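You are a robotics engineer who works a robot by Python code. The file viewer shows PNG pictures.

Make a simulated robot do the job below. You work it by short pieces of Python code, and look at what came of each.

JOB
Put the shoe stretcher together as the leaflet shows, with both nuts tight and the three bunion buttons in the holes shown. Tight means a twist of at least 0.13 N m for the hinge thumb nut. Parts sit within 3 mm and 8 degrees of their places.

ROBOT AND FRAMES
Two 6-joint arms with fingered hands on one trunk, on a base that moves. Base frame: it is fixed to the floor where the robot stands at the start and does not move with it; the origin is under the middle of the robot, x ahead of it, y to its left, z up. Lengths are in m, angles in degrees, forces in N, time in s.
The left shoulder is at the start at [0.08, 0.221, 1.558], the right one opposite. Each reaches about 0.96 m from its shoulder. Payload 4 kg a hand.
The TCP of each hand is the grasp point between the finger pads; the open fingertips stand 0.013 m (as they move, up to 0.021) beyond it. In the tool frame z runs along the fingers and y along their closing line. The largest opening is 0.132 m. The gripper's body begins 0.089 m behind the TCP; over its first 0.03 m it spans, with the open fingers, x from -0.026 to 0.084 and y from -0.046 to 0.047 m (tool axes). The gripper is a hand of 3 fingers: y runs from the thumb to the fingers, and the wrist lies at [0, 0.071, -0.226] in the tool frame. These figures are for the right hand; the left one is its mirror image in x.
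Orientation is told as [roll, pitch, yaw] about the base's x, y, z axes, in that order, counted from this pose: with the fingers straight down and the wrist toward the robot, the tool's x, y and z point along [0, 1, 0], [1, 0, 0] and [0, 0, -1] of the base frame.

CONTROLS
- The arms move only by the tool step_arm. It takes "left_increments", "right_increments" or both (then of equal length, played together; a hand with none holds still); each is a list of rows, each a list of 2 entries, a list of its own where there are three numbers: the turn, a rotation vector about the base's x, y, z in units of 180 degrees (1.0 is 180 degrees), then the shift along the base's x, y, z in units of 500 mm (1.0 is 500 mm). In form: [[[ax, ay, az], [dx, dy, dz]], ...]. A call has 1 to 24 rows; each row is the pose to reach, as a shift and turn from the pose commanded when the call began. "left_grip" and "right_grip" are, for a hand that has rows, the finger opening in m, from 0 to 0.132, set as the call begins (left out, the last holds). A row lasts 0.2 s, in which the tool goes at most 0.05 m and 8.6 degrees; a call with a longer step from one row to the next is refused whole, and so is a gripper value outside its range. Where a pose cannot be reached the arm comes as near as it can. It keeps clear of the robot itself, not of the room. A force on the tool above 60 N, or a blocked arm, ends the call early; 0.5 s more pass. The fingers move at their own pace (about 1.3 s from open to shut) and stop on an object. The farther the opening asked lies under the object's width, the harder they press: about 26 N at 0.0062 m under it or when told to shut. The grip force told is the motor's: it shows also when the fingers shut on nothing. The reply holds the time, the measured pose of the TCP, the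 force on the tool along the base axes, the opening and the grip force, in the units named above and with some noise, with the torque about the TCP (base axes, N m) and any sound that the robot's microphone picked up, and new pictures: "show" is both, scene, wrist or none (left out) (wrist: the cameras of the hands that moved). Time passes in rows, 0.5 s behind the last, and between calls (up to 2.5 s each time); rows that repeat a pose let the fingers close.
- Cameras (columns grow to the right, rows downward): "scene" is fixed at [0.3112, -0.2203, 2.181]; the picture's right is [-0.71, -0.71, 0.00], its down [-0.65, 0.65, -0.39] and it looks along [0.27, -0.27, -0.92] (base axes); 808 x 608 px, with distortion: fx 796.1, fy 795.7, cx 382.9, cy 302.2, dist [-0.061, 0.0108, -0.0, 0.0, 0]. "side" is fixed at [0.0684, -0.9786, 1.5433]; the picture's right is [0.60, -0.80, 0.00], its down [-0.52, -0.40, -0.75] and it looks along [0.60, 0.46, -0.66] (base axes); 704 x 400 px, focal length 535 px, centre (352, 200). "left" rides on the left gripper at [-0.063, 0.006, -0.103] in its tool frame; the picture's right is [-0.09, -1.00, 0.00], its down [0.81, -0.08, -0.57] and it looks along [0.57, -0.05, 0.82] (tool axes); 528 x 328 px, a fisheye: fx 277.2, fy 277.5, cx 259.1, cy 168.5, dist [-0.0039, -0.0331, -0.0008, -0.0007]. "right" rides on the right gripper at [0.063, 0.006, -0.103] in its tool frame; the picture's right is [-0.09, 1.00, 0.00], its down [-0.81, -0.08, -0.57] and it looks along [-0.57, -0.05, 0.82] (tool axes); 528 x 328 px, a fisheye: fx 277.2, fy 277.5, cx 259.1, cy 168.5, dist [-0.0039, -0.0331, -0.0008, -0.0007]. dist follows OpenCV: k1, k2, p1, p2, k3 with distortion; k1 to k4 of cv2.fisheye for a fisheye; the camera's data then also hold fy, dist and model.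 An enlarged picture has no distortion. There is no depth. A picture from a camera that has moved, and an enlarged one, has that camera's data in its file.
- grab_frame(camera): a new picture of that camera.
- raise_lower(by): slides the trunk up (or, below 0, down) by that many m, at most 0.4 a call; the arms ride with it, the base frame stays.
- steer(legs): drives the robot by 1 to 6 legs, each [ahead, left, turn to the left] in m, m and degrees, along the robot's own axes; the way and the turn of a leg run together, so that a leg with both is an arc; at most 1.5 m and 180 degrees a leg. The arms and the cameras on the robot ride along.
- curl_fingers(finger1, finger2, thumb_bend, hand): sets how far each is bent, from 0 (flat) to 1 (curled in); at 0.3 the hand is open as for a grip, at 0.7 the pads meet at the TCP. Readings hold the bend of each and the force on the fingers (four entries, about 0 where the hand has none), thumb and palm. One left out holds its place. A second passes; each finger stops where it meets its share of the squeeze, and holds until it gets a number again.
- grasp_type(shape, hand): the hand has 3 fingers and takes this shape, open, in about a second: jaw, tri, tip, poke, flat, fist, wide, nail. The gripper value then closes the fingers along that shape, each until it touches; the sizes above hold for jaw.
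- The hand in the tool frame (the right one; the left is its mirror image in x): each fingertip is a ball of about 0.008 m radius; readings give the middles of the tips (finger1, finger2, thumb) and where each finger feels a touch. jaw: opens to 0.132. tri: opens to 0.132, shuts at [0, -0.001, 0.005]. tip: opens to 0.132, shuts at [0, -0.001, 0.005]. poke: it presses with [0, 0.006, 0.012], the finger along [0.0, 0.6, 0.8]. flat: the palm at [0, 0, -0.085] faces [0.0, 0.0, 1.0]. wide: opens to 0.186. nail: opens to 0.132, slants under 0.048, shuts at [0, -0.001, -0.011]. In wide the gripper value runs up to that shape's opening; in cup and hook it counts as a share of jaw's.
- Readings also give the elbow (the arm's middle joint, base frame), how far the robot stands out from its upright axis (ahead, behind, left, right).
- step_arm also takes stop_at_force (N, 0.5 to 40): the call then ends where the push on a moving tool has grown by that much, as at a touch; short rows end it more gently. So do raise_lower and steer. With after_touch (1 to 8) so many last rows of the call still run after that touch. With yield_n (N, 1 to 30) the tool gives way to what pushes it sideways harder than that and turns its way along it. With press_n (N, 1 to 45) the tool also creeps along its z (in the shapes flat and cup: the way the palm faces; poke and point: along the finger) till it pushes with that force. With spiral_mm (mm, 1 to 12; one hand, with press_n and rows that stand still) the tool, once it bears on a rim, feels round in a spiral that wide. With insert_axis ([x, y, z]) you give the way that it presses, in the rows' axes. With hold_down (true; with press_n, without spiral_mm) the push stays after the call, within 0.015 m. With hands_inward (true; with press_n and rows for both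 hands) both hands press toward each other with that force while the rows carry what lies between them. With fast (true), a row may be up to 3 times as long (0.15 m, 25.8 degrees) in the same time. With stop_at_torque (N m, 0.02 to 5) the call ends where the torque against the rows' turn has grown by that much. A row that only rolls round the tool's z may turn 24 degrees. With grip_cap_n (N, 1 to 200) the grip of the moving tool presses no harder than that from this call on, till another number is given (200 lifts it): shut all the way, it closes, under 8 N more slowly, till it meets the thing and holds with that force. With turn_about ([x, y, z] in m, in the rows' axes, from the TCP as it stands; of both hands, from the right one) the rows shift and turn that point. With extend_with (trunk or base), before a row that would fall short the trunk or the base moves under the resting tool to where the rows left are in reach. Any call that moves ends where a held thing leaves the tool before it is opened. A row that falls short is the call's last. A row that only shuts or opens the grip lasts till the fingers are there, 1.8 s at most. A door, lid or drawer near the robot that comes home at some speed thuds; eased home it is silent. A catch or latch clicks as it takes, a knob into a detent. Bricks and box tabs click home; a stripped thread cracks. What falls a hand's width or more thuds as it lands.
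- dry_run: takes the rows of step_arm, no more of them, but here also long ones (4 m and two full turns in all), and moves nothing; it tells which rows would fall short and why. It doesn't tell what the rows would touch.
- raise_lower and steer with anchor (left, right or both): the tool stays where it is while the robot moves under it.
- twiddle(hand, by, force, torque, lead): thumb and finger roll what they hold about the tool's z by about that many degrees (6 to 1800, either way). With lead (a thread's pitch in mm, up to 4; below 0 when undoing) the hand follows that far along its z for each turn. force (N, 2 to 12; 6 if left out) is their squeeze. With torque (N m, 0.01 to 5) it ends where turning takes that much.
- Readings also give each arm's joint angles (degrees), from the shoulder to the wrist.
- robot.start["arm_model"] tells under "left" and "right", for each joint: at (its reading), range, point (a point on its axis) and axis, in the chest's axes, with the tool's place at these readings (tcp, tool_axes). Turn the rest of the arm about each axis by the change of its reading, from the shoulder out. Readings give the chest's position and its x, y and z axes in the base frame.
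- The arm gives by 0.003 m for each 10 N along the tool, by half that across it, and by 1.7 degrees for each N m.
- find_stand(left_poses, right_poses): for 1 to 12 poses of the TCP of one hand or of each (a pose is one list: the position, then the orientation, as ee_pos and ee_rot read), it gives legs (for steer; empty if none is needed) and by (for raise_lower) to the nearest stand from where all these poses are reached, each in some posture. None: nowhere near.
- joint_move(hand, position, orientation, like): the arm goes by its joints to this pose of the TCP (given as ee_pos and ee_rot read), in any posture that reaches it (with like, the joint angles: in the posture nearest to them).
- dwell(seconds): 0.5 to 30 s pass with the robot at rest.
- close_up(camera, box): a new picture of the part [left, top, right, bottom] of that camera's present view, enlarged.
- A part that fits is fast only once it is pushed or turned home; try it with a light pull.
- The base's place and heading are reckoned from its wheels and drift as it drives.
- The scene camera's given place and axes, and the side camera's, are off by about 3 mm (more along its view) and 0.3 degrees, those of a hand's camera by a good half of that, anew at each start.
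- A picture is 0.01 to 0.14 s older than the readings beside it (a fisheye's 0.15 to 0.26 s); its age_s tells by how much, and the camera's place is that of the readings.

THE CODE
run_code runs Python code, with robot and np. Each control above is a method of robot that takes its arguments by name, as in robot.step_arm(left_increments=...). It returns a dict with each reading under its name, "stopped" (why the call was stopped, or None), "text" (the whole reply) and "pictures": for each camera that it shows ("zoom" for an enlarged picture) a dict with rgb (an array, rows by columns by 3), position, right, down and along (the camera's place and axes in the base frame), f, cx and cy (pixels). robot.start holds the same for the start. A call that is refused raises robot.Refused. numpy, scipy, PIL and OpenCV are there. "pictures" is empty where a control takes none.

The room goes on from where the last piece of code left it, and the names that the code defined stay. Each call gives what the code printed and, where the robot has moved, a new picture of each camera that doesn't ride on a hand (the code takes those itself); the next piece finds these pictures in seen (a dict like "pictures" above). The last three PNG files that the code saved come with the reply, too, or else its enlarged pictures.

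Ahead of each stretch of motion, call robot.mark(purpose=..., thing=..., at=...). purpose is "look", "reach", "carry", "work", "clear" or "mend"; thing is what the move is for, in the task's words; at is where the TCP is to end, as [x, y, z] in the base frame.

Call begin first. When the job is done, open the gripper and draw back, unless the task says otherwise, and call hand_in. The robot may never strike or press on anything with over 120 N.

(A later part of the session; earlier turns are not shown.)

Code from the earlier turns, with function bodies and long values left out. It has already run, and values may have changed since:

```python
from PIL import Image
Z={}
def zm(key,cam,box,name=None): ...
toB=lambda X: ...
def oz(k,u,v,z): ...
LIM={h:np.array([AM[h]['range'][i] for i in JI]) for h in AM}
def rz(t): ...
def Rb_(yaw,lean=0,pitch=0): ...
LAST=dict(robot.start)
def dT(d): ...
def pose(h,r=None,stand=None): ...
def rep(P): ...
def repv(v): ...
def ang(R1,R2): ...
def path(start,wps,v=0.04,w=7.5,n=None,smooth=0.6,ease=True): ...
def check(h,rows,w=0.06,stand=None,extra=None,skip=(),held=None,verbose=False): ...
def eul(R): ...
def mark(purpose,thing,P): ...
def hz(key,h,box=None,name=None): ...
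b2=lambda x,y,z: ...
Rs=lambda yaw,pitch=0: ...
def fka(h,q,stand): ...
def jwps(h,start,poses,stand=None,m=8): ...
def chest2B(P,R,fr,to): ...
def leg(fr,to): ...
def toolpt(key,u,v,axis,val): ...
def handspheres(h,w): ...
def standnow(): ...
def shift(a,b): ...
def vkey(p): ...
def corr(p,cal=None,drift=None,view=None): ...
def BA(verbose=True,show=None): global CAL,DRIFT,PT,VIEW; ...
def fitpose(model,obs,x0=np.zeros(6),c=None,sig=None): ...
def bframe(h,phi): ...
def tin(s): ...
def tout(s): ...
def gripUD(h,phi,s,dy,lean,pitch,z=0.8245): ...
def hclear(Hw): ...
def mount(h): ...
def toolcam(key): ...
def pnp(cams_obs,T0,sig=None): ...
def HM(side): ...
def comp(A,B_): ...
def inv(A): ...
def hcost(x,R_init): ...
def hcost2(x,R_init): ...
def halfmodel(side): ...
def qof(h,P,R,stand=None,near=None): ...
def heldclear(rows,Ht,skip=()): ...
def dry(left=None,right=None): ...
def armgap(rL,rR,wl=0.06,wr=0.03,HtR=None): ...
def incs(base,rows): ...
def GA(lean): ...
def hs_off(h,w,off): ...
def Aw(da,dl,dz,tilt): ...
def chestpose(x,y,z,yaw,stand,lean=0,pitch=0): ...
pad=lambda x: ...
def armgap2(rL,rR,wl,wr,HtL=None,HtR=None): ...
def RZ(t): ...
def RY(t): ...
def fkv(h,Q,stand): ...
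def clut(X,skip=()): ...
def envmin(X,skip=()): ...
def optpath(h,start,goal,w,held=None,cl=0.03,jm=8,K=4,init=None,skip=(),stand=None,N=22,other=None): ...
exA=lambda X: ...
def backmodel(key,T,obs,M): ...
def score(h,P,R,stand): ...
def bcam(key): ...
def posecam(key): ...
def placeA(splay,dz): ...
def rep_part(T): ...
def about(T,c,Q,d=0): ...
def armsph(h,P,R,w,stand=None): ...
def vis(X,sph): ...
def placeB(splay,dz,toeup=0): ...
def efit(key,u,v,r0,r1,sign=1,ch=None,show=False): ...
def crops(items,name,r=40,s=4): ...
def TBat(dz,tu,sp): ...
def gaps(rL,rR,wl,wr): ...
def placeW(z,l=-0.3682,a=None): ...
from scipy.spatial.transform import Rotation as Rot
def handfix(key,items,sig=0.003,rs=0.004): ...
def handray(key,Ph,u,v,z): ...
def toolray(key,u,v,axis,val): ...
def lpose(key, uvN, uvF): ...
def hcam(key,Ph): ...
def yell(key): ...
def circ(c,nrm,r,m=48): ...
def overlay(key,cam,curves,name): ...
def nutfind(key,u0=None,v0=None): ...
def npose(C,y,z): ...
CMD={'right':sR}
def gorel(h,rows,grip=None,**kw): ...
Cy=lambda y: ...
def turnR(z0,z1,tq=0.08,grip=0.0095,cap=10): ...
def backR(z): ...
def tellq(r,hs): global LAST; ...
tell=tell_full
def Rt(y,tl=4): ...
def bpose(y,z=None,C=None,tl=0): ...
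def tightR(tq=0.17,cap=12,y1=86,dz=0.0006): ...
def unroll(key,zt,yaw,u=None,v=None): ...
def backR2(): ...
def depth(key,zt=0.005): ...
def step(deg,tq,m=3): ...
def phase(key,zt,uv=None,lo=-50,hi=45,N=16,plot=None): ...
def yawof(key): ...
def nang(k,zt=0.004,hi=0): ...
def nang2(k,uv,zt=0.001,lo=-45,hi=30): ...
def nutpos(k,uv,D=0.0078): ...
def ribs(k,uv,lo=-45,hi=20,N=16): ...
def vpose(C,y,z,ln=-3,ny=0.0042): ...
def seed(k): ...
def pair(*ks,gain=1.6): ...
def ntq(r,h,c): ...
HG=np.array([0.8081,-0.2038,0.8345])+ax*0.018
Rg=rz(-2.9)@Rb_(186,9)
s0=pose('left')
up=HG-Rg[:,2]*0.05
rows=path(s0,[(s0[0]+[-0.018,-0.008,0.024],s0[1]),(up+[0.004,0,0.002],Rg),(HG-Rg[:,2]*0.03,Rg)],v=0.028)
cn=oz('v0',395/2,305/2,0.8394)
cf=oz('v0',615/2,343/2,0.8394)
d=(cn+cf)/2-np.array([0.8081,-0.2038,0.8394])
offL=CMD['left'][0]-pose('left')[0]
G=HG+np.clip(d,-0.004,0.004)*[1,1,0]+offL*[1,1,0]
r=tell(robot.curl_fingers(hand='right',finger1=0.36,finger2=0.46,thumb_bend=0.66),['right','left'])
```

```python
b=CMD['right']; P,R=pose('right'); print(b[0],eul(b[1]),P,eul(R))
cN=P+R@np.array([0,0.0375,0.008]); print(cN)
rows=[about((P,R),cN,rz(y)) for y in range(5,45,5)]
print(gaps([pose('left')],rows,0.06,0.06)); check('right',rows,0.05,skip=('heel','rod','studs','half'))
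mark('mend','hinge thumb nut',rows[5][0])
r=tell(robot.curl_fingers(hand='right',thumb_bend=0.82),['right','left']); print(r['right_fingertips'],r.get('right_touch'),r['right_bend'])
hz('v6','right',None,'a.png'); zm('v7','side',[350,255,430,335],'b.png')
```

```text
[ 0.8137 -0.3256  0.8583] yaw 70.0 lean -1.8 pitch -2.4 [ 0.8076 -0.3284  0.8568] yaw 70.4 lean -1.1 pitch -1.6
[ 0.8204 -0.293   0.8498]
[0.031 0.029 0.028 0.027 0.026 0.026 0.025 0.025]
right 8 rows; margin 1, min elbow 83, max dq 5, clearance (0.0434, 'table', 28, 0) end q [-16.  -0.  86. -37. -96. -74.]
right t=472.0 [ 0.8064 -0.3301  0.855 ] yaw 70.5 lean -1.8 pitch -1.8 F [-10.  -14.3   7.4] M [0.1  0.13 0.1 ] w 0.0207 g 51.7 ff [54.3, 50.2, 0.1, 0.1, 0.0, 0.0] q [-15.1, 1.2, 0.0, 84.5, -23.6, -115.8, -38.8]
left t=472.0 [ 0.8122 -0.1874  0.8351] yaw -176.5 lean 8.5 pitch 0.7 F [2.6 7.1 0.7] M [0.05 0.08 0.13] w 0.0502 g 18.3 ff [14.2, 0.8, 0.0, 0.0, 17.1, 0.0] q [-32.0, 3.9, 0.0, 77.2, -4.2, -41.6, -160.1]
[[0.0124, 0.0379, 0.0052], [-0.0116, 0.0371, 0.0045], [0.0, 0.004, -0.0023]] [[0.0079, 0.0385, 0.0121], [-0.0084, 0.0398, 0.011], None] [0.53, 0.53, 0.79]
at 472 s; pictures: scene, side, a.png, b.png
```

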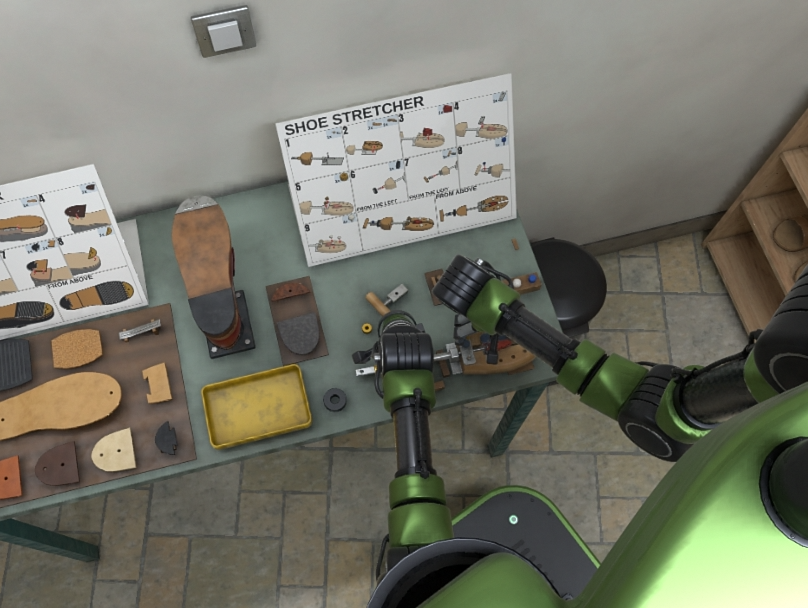

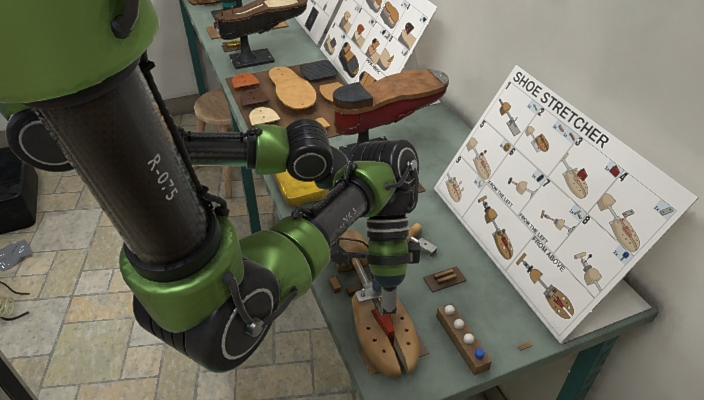

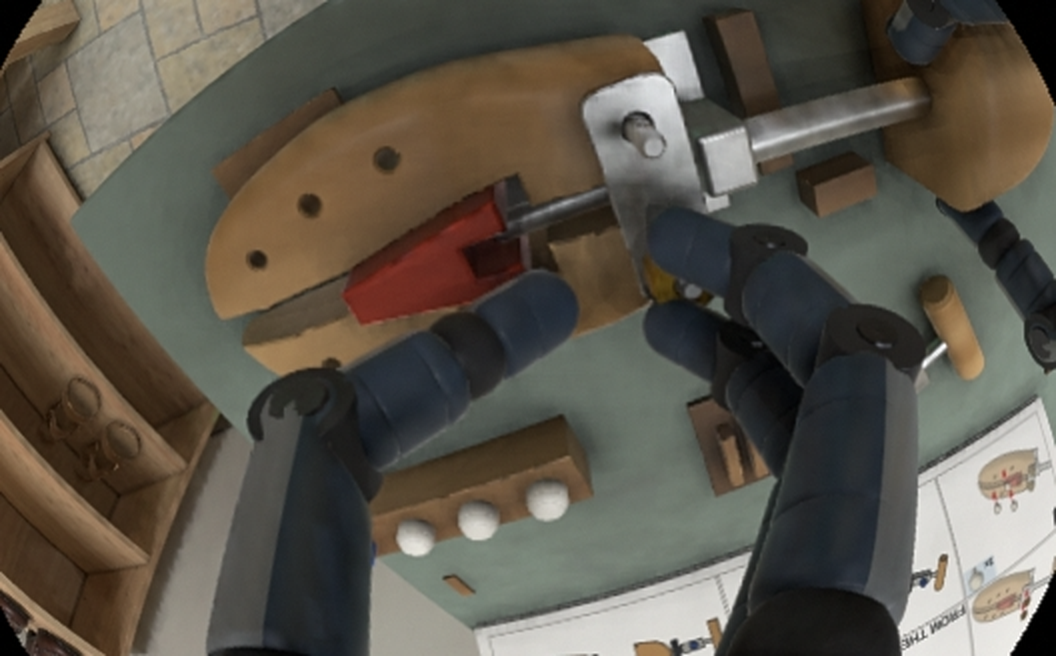

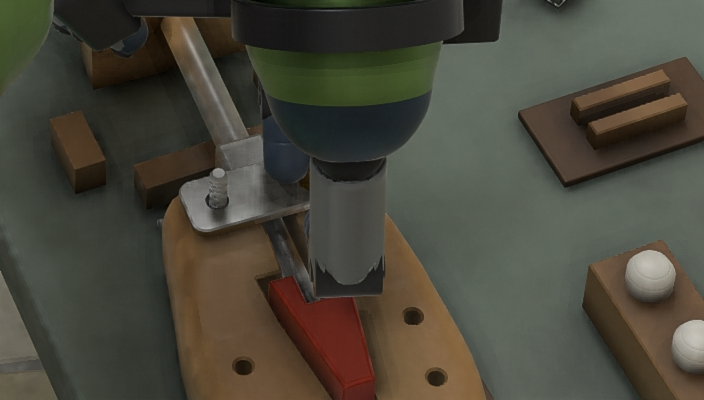

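```python
r=tellq(robot.curl_fingers(hand='right',finger1=0.36,finger2=0.53),['right','left']); print(r['right_fingertips'],r['right_bend'],ntq(r,'right',[0,0.038,0.008]))
if max(r['right_finger forces'][:2])>15:
    b=CMD['right']; cN=b[0]+b[1]@np.array([0,0.037,0.008])
    r=gorel('right',[about(b,cN,rz(4*(i+1))) for i in range(5)],None,stop_at_torque=0.25); print(r['right_fingertips'],r.get('right_touch'),r['right_bend'],ntq(r,'right',[0,0.038,0.008]))
hz('v8','right',None,'a.png'); zm('v9','side',[350,255,430,335],'b.png')
```

```text
r t=473.1 [ 0.8089 -0.3268  0.8558] yaw 70.6 lean -2.0 pitch -2.3 F [-8.2 -8.5  8.6] Mz 0.16 w 0.0188 g 58.9 ff [61.2, 56.5, 0.0, 0.0, 0.1, 0.1] 
l t=473.1 [ 0.8122 -0.1875  0.8352] yaw -176.5 lean 8.5 pitch 0.7 F [ 3.2  6.3 -0.3] Mz 0.11 w 0.0497 g 15.7 ff [13.1, 0.7, 0.0, 0.1, 16.0, 0.0] 
[[0.0123, 0.0349, 0.005], [-0.0113, 0.0341, 0.0062], [0.0, 0.004, -0.0023]] [0.54, 0.54, 0.79] -0.02532826393723861
right t=474.7 [ 0.8202 -0.3299  0.8567] yaw 90.3 lean -2.0 pitch -1.2 F [-6.  -9.8  1.6] M [-0.09  0.07  0.1 ] w 0.0202 g 71.7 ff [74.8, 68.6, 0.0, 0.1, 0.0, 0.1] q [-16.1, 0.1, 0.0, 86.0, -31.9, -107.3, -56.8]
  > right joints allow a turn about the tool's z of: [20.0, -110.0]
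[[0.0119, 0.036, 0.0055], [-0.0114, 0.0351, 0.0059], [0.0, 0.004, -0.0023]] [[0.0084, 0.037, 0.0135], [-0.0082, 0.04, 0.0107], None] [0.53, 0.53, 0.79] -0.12837360519858207
at 475 s; pictures: scene, side, a.png, b.png
```

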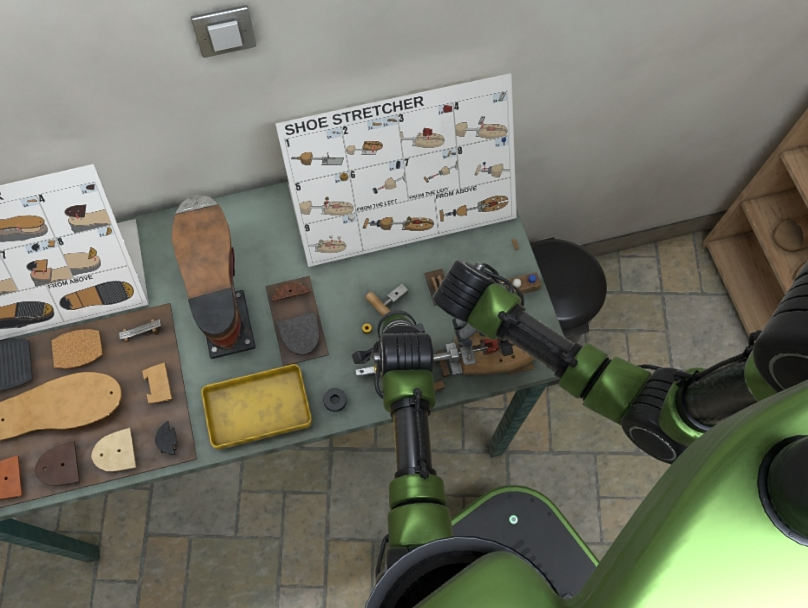

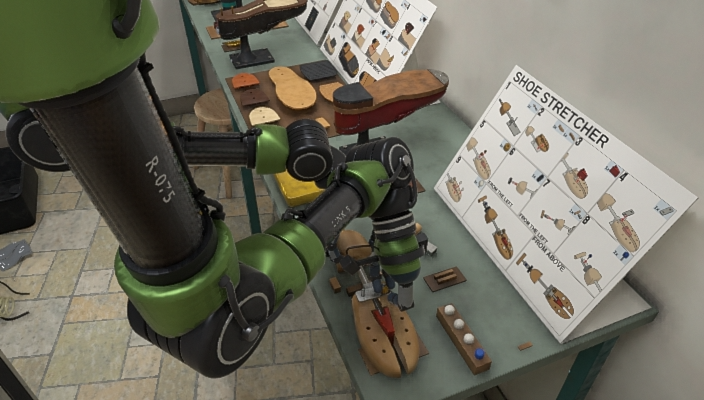

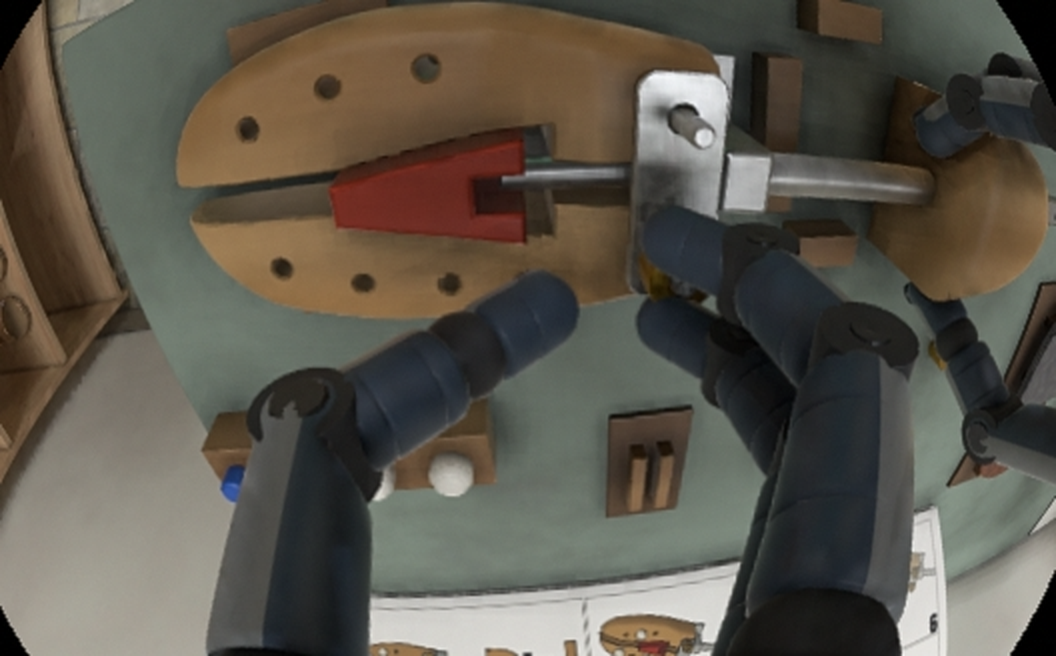

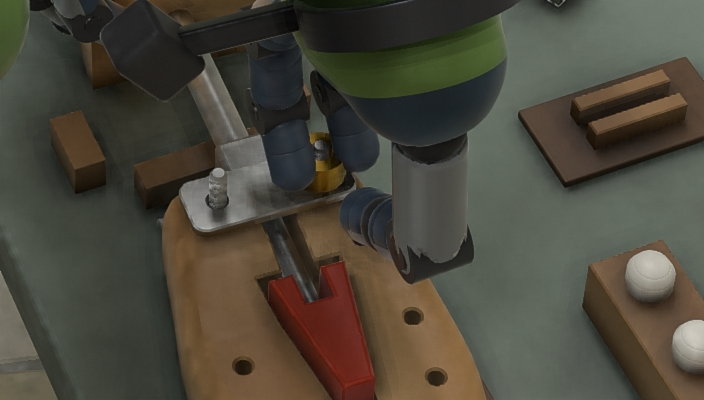

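```python
b=CMD['right']; pv=b[0]+b[1]@np.array([0,0.038,0.011]); print(pv,eul(b[1]))
def wp(y,ln):  # turn about vertical through the nut, lean about the finger pivot
    T=about(b,pv,rz(y-90)); xa=T[1][:,0]; return about(T,pv,Rot.from_rotvec(xa*np.radians(ln)).as_matrix())
for ln in (-15,0,10,15,20):
    print(ln,'thumb z',(wp(90,ln)[0]+wp(90,ln)[1]@np.array([0,0.004,-0.0023]))[2].round(4),[ (y,np.round(qof('right',*wp(y,ln),standnow()))[[2,4]].tolist()) for y in (90,68,50,35)])
print(LIM['right']); print(gaps([pose('left')],[wp(y,l) for y,l in [(68,10),(35,15),(35,-15)]],0.06,0.06))
hz('w0','right',[310,115,390,180],'a.png'); zm('w1','side',[372,272,404,304],'b.png')
```

```text
[ 0.8267 -0.2894  0.849 ] yaw 90.0 lean -2.5 pitch -1.7
-15 thumb z 0.8514 [(90, [90.0, -95.0]), (68, [91.0, -103.0]), (50, [92.0, -107.0]), (35, [92.0, -109.0])]
0 thumb z 0.8608 [(90, [85.0, -107.0]), (68, [83.0, -116.0]), (50, [82.0, -121.0]), (35, [82.0, -123.0])]
10 thumb z 0.8666 [(90, [78.0, -113.0]), (68, [75.0, -123.0]), (50, [73.0, -128.0]), (35, [72.0, -130.0])]
15 thumb z 0.8693 [(90, [74.0, -116.0]), (68, [69.0, -126.0]), (50, [67.0, -131.0]), (35, [66.0, -133.0])]
20 thumb z 0.8719 [(90, [69.0, -119.0]), (68, [63.0, -128.0]), (50, [60.0, -133.0]), (35, [58.0, -134.0])]
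[[-107.  107.]
 [ -66.  124.]
 [   2.  147.]
 [-164.  164.]
 [-115.  115.]
 [-172.  172.]]
[0.02  0.008 0.053]
at 475 s; pictures: a.png, b.png
```

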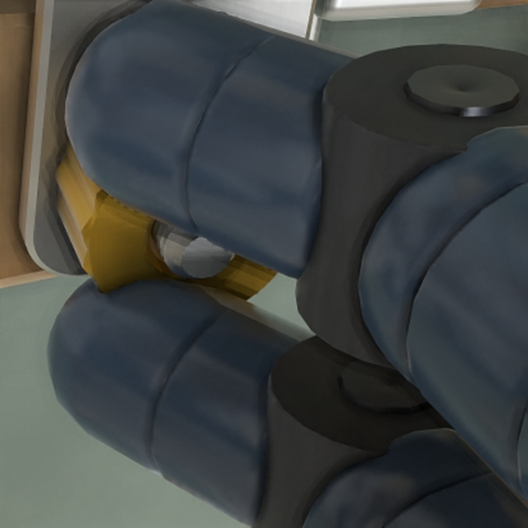

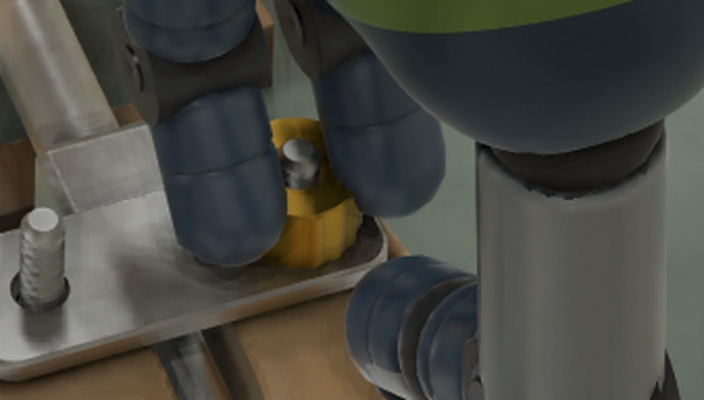

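```python
mark('work','hinge thumb nut',wp(66,-10)[0])
r=tellq(robot.curl_fingers(hand='right',finger1=0.535,finger2=0.535,thumb_bend=0.86),['right','left']); print(r['right_fingertips'],r['right_bend'],ntq(r,'right',[0,0.037,0.008]))
ft=np.array(r['right_fingertips']); yb=ft[:2,1].mean()+0.0022; P,R=pose('right'); pv=P+R@np.array([0,yb,0.011]); print(yb,pv,CMD['right'][0]+CMD['right'][1]@np.array([0,yb,0.011]))
pv=pv+[0.0012,0.0,0.0008]
def wp(y,ln):
    Rr=Rb_(y); Rr=Rot.from_rotvec(Rr[:,0]*np.radians(ln)).as_matrix()@Rr; return pv-Rr@np.array([0,yb,0.011]),Rr
rows=[wp(90-24*t,-2-8*t) for t in np.linspace(0,1,7)[1:]]; print(ang(CMD['right'][1],rows[0][1]))
r=gorel('right',rows,None); print(r['right_fingertips'],r.get('right_touch'),r['right_bend'],ntq(r,'right',[0,yb,0.011]))
hz('w2','right',[310,115,390,180],'a.png'); zm('w3','side',[350,255,430,335],'b.png')
```

```text
r t=475.8 [ 0.8203 -0.3299  0.8557] yaw 90.4 lean -2.2 pitch -0.9 F [-4.4 -9.4 -1. ] Mz 0.12 w 0.0146 g 80.5 ff [87.8, 73.0, 0.0, 0.1, 0.0, 0.0] 
l t=475.8 [ 0.8121 -0.1875  0.8351] yaw -176.5 lean 8.5 pitch 0.6 F [ 1.9  7.3 -0.4] Mz 0.11 w 0.0495 g 16.6 ff [13.9, 0.9, 0.1, 0.0, 15.6, 0.0] 
[[0.0119, 0.036, 0.0055], [-0.0116, 0.0351, 0.0043], [-0.0003, 0.0124, -0.0089]] [0.53, 0.54, 0.86] -0.04586017864756983
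0.03775 [ 0.8202 -0.2917  0.8461] [ 0.8267 -0.2897  0.849 ]
4.374679996883381
right t=477.4 [ 0.8041 -0.3282  0.85  ] yaw 66.0 lean -8.7 pitch -4.0 F [ 3.  -5.4  1.3] M [-0.13 -0.03  0.01] w 0.0151 g 87.1 ff [85.8, 89.7, 0.1, 0.0, 0.0, 0.0] q [-12.0, -2.6, 0.0, 88.9, -17.4, -111.5, -35.8]
  > right joints allow a turn about the tool's z of: [10.0, -130.0]
[[0.0121, 0.0372, 0.0041], [-0.0113, 0.0361, 0.0044], [-0.0003, 0.0124, -0.0089]] [[0.0092, 0.0404, 0.0094], [-0.0085, 0.0379, 0.0124], None] [0.53, 0.53, 0.86] 0.20264455630702494
at 477 s; pictures: scene, side, a.png, b.png
```

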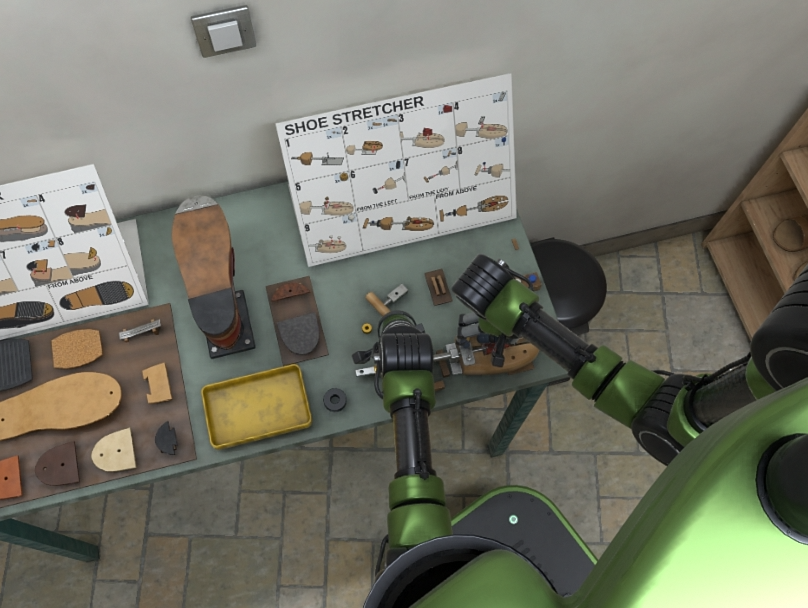

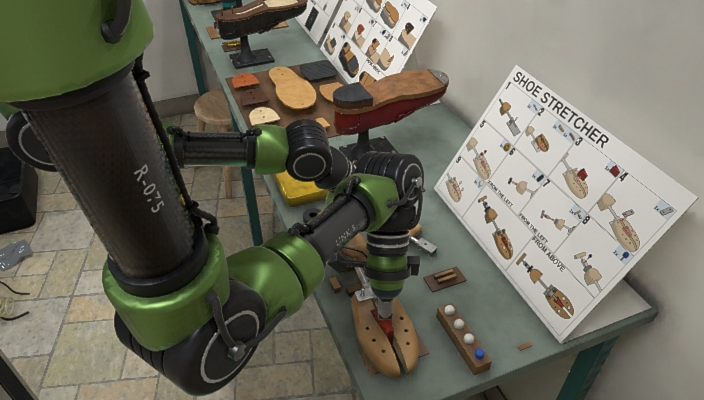

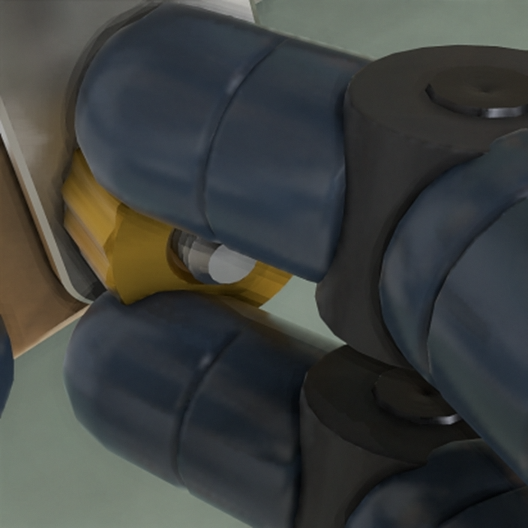

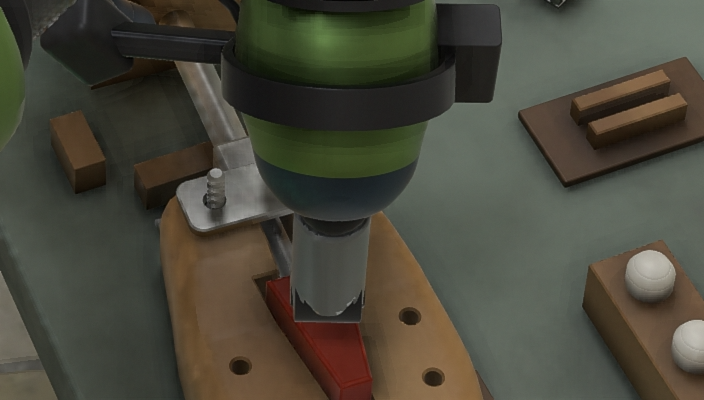

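```python
mark('clear','hinge thumb nut',wp(50,-12)[0])
r=tellq(robot.curl_fingers(hand='right',finger2=0.36),['right']); print(r['right_fingertips'],r.get('right_touch'),r['right_bend'],ntq(r,'right',[0,yb,0.011]))
if max(r['right_finger forces'][:2])>15:
    r=gorel('right',[wp(62,-10.7),wp(58,-11.4)],None); print(r['right_fingertips'],r.get('right_touch'),r['right_bend'],ntq(r,'right',[0,yb,0.011]))
hz('w4','right',[310,115,390,180],'a.png')
```

```text
r t=478.3 [ 0.8031 -0.3288  0.8508] yaw 65.7 lean -8.6 pitch -3.8 F [ 2.2 -6.9  5.5] Mz -0.09 w 0.0157 g 104.3 ff [102.3, 107.0, 0.0, 0.0, 0.0, 0.0] 
[[0.0125, 0.0375, 0.0059], [-0.012, 0.0359, 0.005], [-0.0003, 0.0124, -0.0089]] [[0.0087, 0.04, 0.0108], [-0.0078, 0.0383, 0.013], None] [0.53, 0.53, 0.86] 0.10040425980673287
right t=479.3 [ 0.7986 -0.3263  0.8494] yaw 58.0 lean -9.3 pitch -5.8 F [ 1.5 -9.8  3.8] M [-0.17 -0.05 -0.06] w 0.0156 g 122.0 ff [118.7, 124.6, 0.0, 0.0, 0.1, 0.0] q [-11.8, -3.5, 0.0, 90.0, -13.1, -112.5, -27.7]
  > right joints allow a turn about the tool's z of: [20.0, -140.0]
[[0.0121, 0.0362, 0.0057], [-0.012, 0.0359, 0.005], [-0.0003, 0.0124, -0.0089]] [[0.0091, 0.0406, 0.0109], [-0.0074, 0.0381, 0.013], None] [0.53, 0.53, 0.86] 0.1926095442532883
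at 479 s; pictures: scene, side, a.png
```

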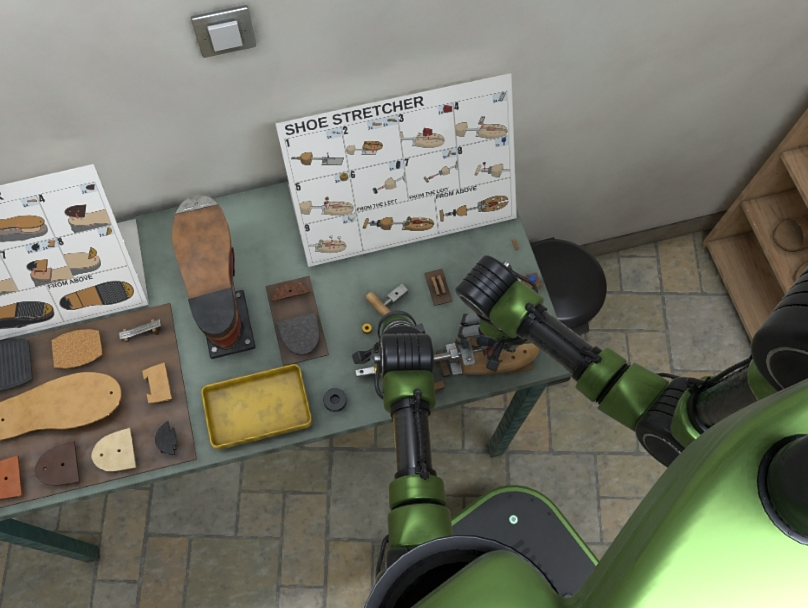

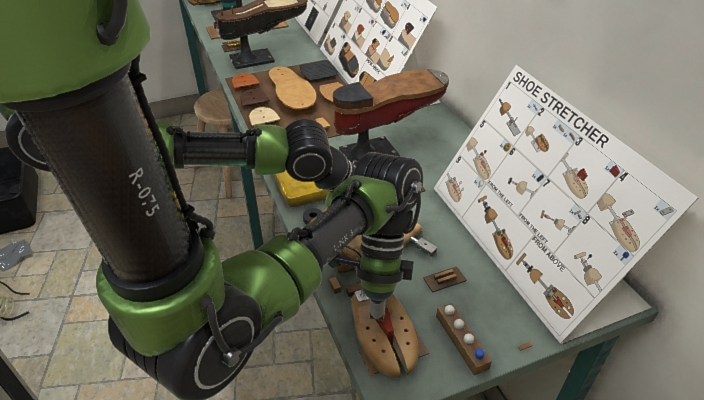

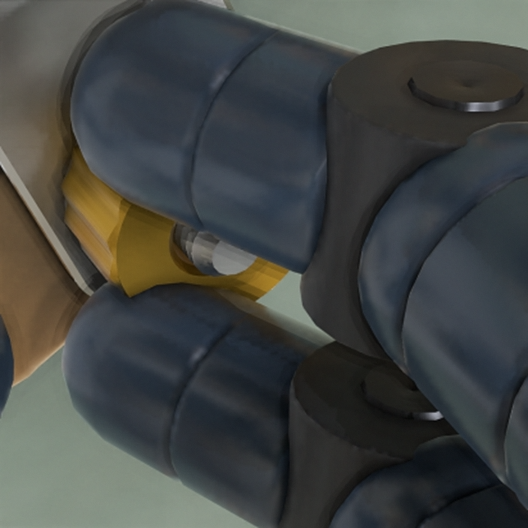

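```python
b=CMD['right']; pv=b[0]+b[1]@np.array([0,0.0392,0.012]); ph=np.radians(38); u=b[1]@np.array([0,-np.sin(ph),np.cos(ph)]); nn=b[1]@np.array([0,np.cos(ph),np.sin(ph)])
def tg(d,e=0): return about(b,pv,Rot.from_rotvec(u*np.radians(d)+nn*np.radians(e)).as_matrix())
for d in (0,6,12,18,24): print(d,eul(tg(d,-2.5)[1]),np.round(qof('right',*tg(d,-2.5),standnow())),(tg(d,-2.5)[0]+tg(d,-2.5)[1]@np.array([0,0.0124,-0.009])).round(4))
check('right',[tg(d,-2.5) for d in (6,12,18,24)],0.02,skip=('heel','rod','studs','half')); print(gaps([pose('left')],[tg(d,-2.5) for d in (6,12,18,24)],0.06,0.06))
r=gorel('right',[tg(2,-2),tg(4,-2.5),tg(6,-2.5)],None); print(r['right_fingertips'],r.get('right_touch'),r['right_bend'],ntq(r,'right',[0,yb,0.011]))
hz('w5','right',[310,115,390,180],'a.png')
```

```text
0 yaw 59.6 lean -8.7 pitch -7.7 [ -13.   -3.   90.  -15. -111.  -27.] [ 0.8062 -0.3162  0.8615]
6 yaw 54.8 lean -6.6 pitch -10.7 [ -15.   -4.   90.  -14. -112.  -19.] [ 0.8032 -0.3142  0.8614]
12 yaw 49.9 lean -4.1 pitch -13.6 [ -17.   -4.   90.  -13. -112.  -11.] [ 0.8005 -0.3119  0.8611]
18 yaw 45.2 lean -1.4 pitch -16.2 [ -19.   -4.   90.  -11. -112.   -3.] [ 0.798  -0.3094  0.8606]
24 yaw 40.4 lean 1.6 pitch -18.6 [ -21.   -4.   90.  -10. -113.    6.] [ 0.7958 -0.3067  0.8599]
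right 4 rows; margin 2, min elbow 90, max dq 8, clearance (0.0321, 'table', 28, 3) end q [ -21.   -4.   90.  -10. -113.    6.]
[0.042 0.03  0.019 0.007]
right t=480.5 [ 0.7946 -0.3253  0.8504] yaw 54.4 lean -6.8 pitch -10.1 F [  0.7 -10.1   5.8] M [ 0.34  0.31 -0.11] w 0.0157 g 144.6 ff [140.3, 148.8, 0.1, 0.1, 0.0, 0.0] q [-14.6, -4.9, 0.0, 91.3, -13.2, -112.2, -19.1]
  > right joints allow a turn about the tool's z of: [190.0, -140.0]
[[0.0123, 0.0375, 0.0066], [-0.0121, 0.037, 0.0063], [-0.0003, 0.0124, -0.0089]] [[0.0096, 0.041, 0.0117], [-0.0075, 0.0397, 0.0099], None] [0.53, 0.52, 0.86] 0.15094468138753636
at 480 s; pictures: scene, side, a.png
```

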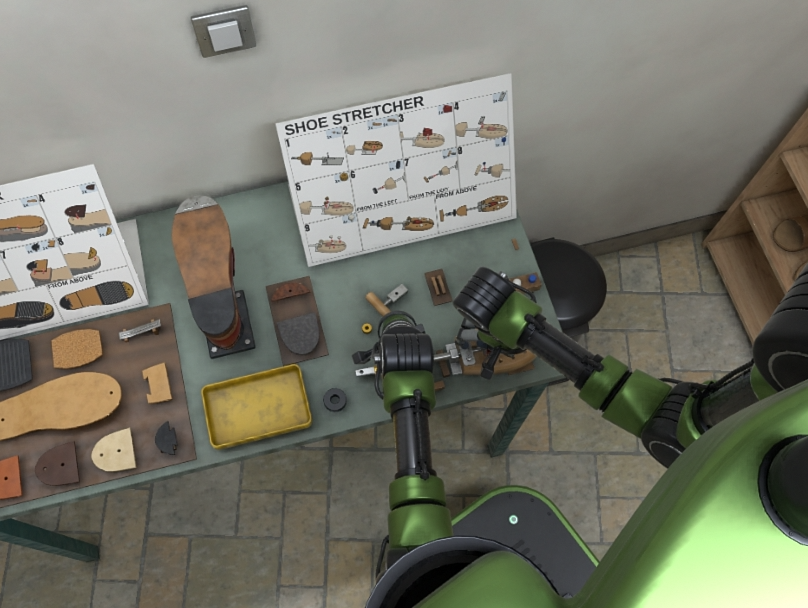

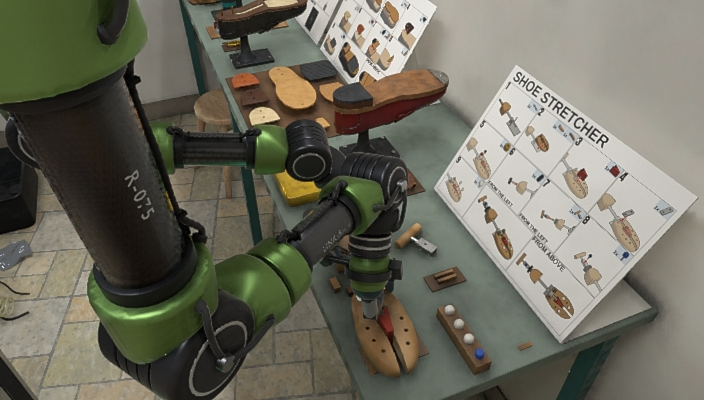

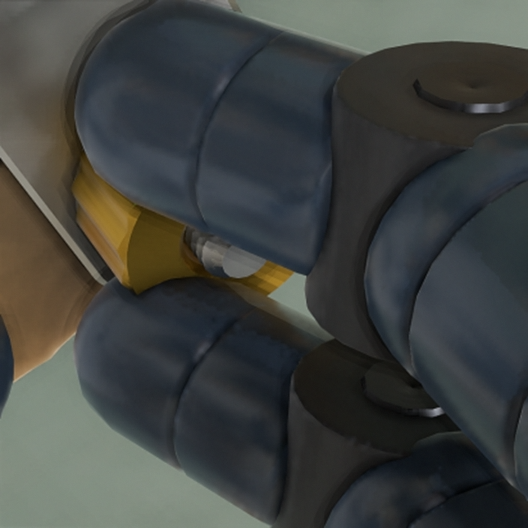

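```python
r=gorel('right',[tg(9,-1.5),tg(13,-1)],None); print(r['right_fingertips'],r.get('right_touch'),r['right_bend'],ntq(r,'right',[0,yb,0.011])); print(toB(r['left_force']),toB(r['left_moment']))
hz('w6','right',[310,115,390,180],'a.png'); zm('w7','side',[325,235,430,345],'b.png')
```

```text
right t=481.4 [ 0.7898 -0.3215  0.8521] yaw 47.8 lean -6.2 pitch -11.7 F [ -1.5 -13.3  11.9] M [ 1.27  0.76 -0.06] w 0.016 g 440.6 ff [429.0, 452.2, 0.1, 0.1, 0.0, 0.0] q [-15.1, -5.3, 0.0, 91.9, -9.7, -112.9, -11.4]
  > right joints allow a turn about the tool's z of: [180.0, -150.0]
[[0.0119, 0.0362, 0.0067], [-0.0121, 0.037, 0.0063], [-0.0003, 0.0124, -0.0089]] [[0.009, 0.0396, 0.0132], [-0.0087, 0.0401, 0.0099], None] [0.52, 0.52, 0.86] 0.25567338107703386
[-0.8015  9.0448  1.8   ] [ 0.0275 -0.2043  0.03  ]
at 481 s; pictures: scene, side, a.png, b.png
```

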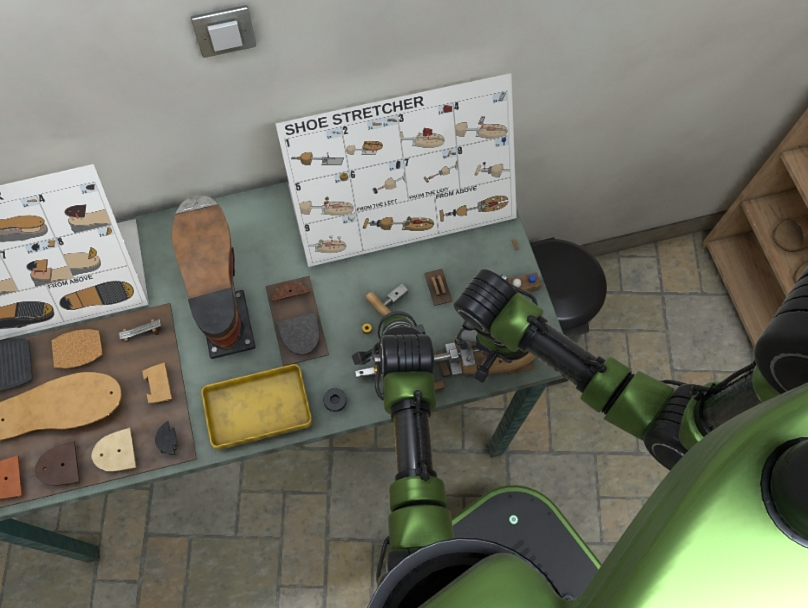

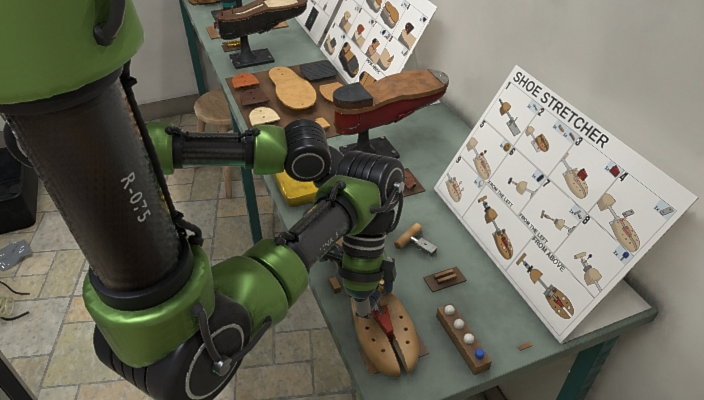

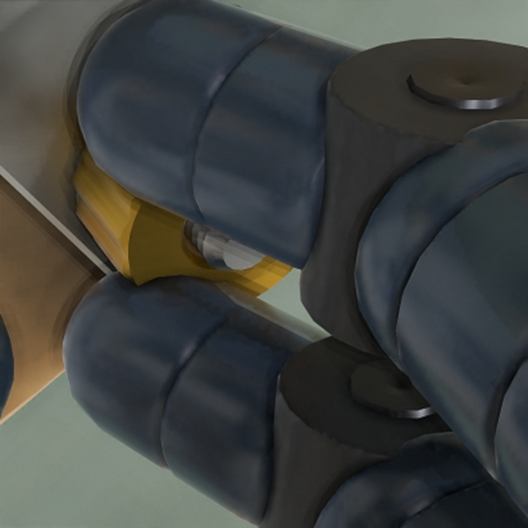

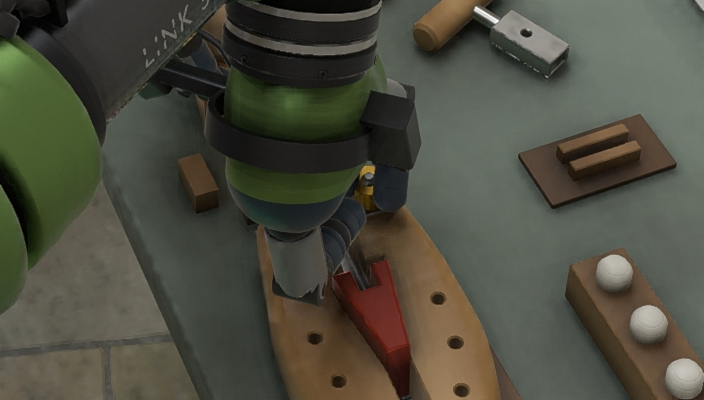

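```python
mark('mend','hinge thumb nut',wp(54,-11.4)[0])
def lv(y,ln,tl=0):
    Rr=Rb_(y); Rr=Rot.from_rotvec(Rr[:,0]*np.radians(ln)).as_matrix()@Rot.from_rotvec(Rr[:,1]*np.radians(tl)).as_matrix()@Rr; return pv-Rr@np.array([0,0.0392,0.012]),Rr
r=gorel('right',path(CMD['right'],[lv(54,-11.4)],n=3,ease=False),None); print(r['right_fingertips'],r.get('right_touch'),r['right_bend'],ntq(r,'right',[0,yb,0.011])); print(toB(r['left_force']),toB(r['left_moment']))
P,R=pose('right'); print('tool x tilt',np.degrees(np.arcsin(R[2,0])))
hz('w8','right',[310,115,390,180],'a.png'); zm('w9','side',[325,235,430,345],'b.png')
```

```text
right t=482.6 [ 0.7954 -0.3264  0.8512] yaw 53.6 lean -8.6 pitch -7.6 F [-1.9 -9.4  6.6] M [-0.3  -0.68 -0.32] w 0.0174 g 678.1 ff [678.5, 678.1, 0.0, 0.0, 0.0, 0.0] q [-12.2, -4.2, 0.0, 90.8, -11.4, -113.0, -22.1]
  > right joints allow a turn about the tool's z of: [20.0, -140.0]
[[0.0113, 0.0382, 0.0073], [-0.012, 0.0389, 0.0067], [-0.0003, 0.0124, -0.0089]] [[0.0096, 0.0416, 0.0107], [-0.0086, 0.043, 0.0112], None] [0.51, 0.51, 0.86] -0.16065999070246123
[-0.8097  5.9063  1.    ] [0.0445 0.2003 0.11  ]
tool x tilt -1.0836477004141398
at 483 s; pictures: scene, side, a.png, b.png
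```

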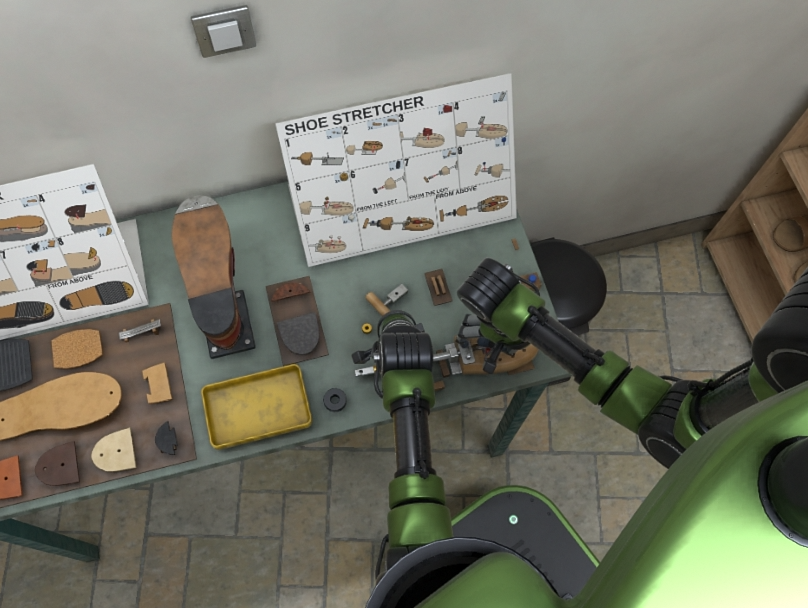

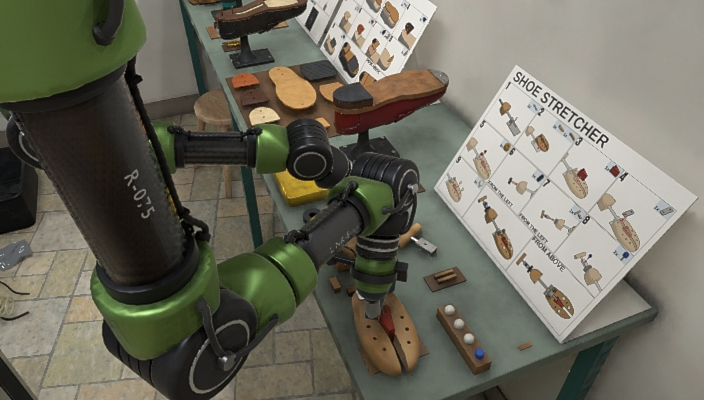

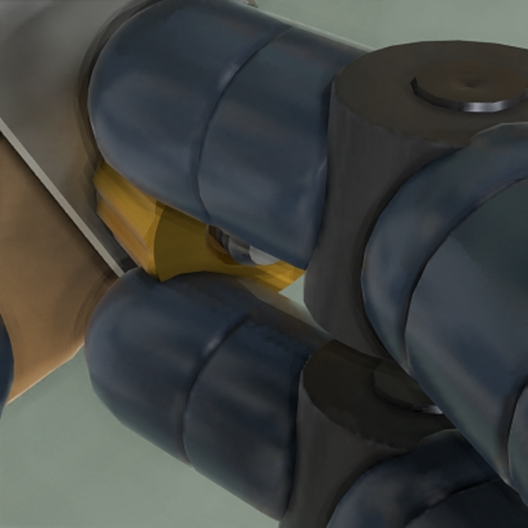

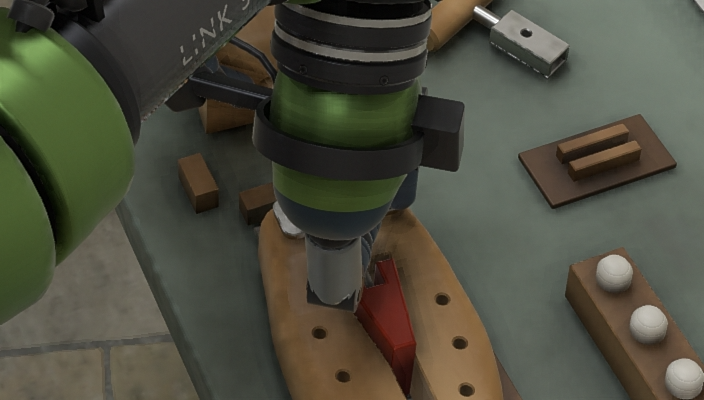

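```python
W=Image.new('RGB',(1500,1000))
for i,k in enumerate(['w0','w2','w4','w5','w6','w8']):
    im=Image.fromarray(np.clip(Z[k]['rgb'].astype(float)*2.0,0,255).astype(np.uint8)); W.paste(im.crop((40,100,320,380)).resize((500,500),Image.BICUBIC),(i%3*500,i//3*500))
W.save('a.png')
zm('x0','scene',[445,315,505,365],'b.png'); hz('x1','left',[215,215,305,305],'c.png')
```

```text
at 483 s; pictures: a.png, b.png, c.png
```

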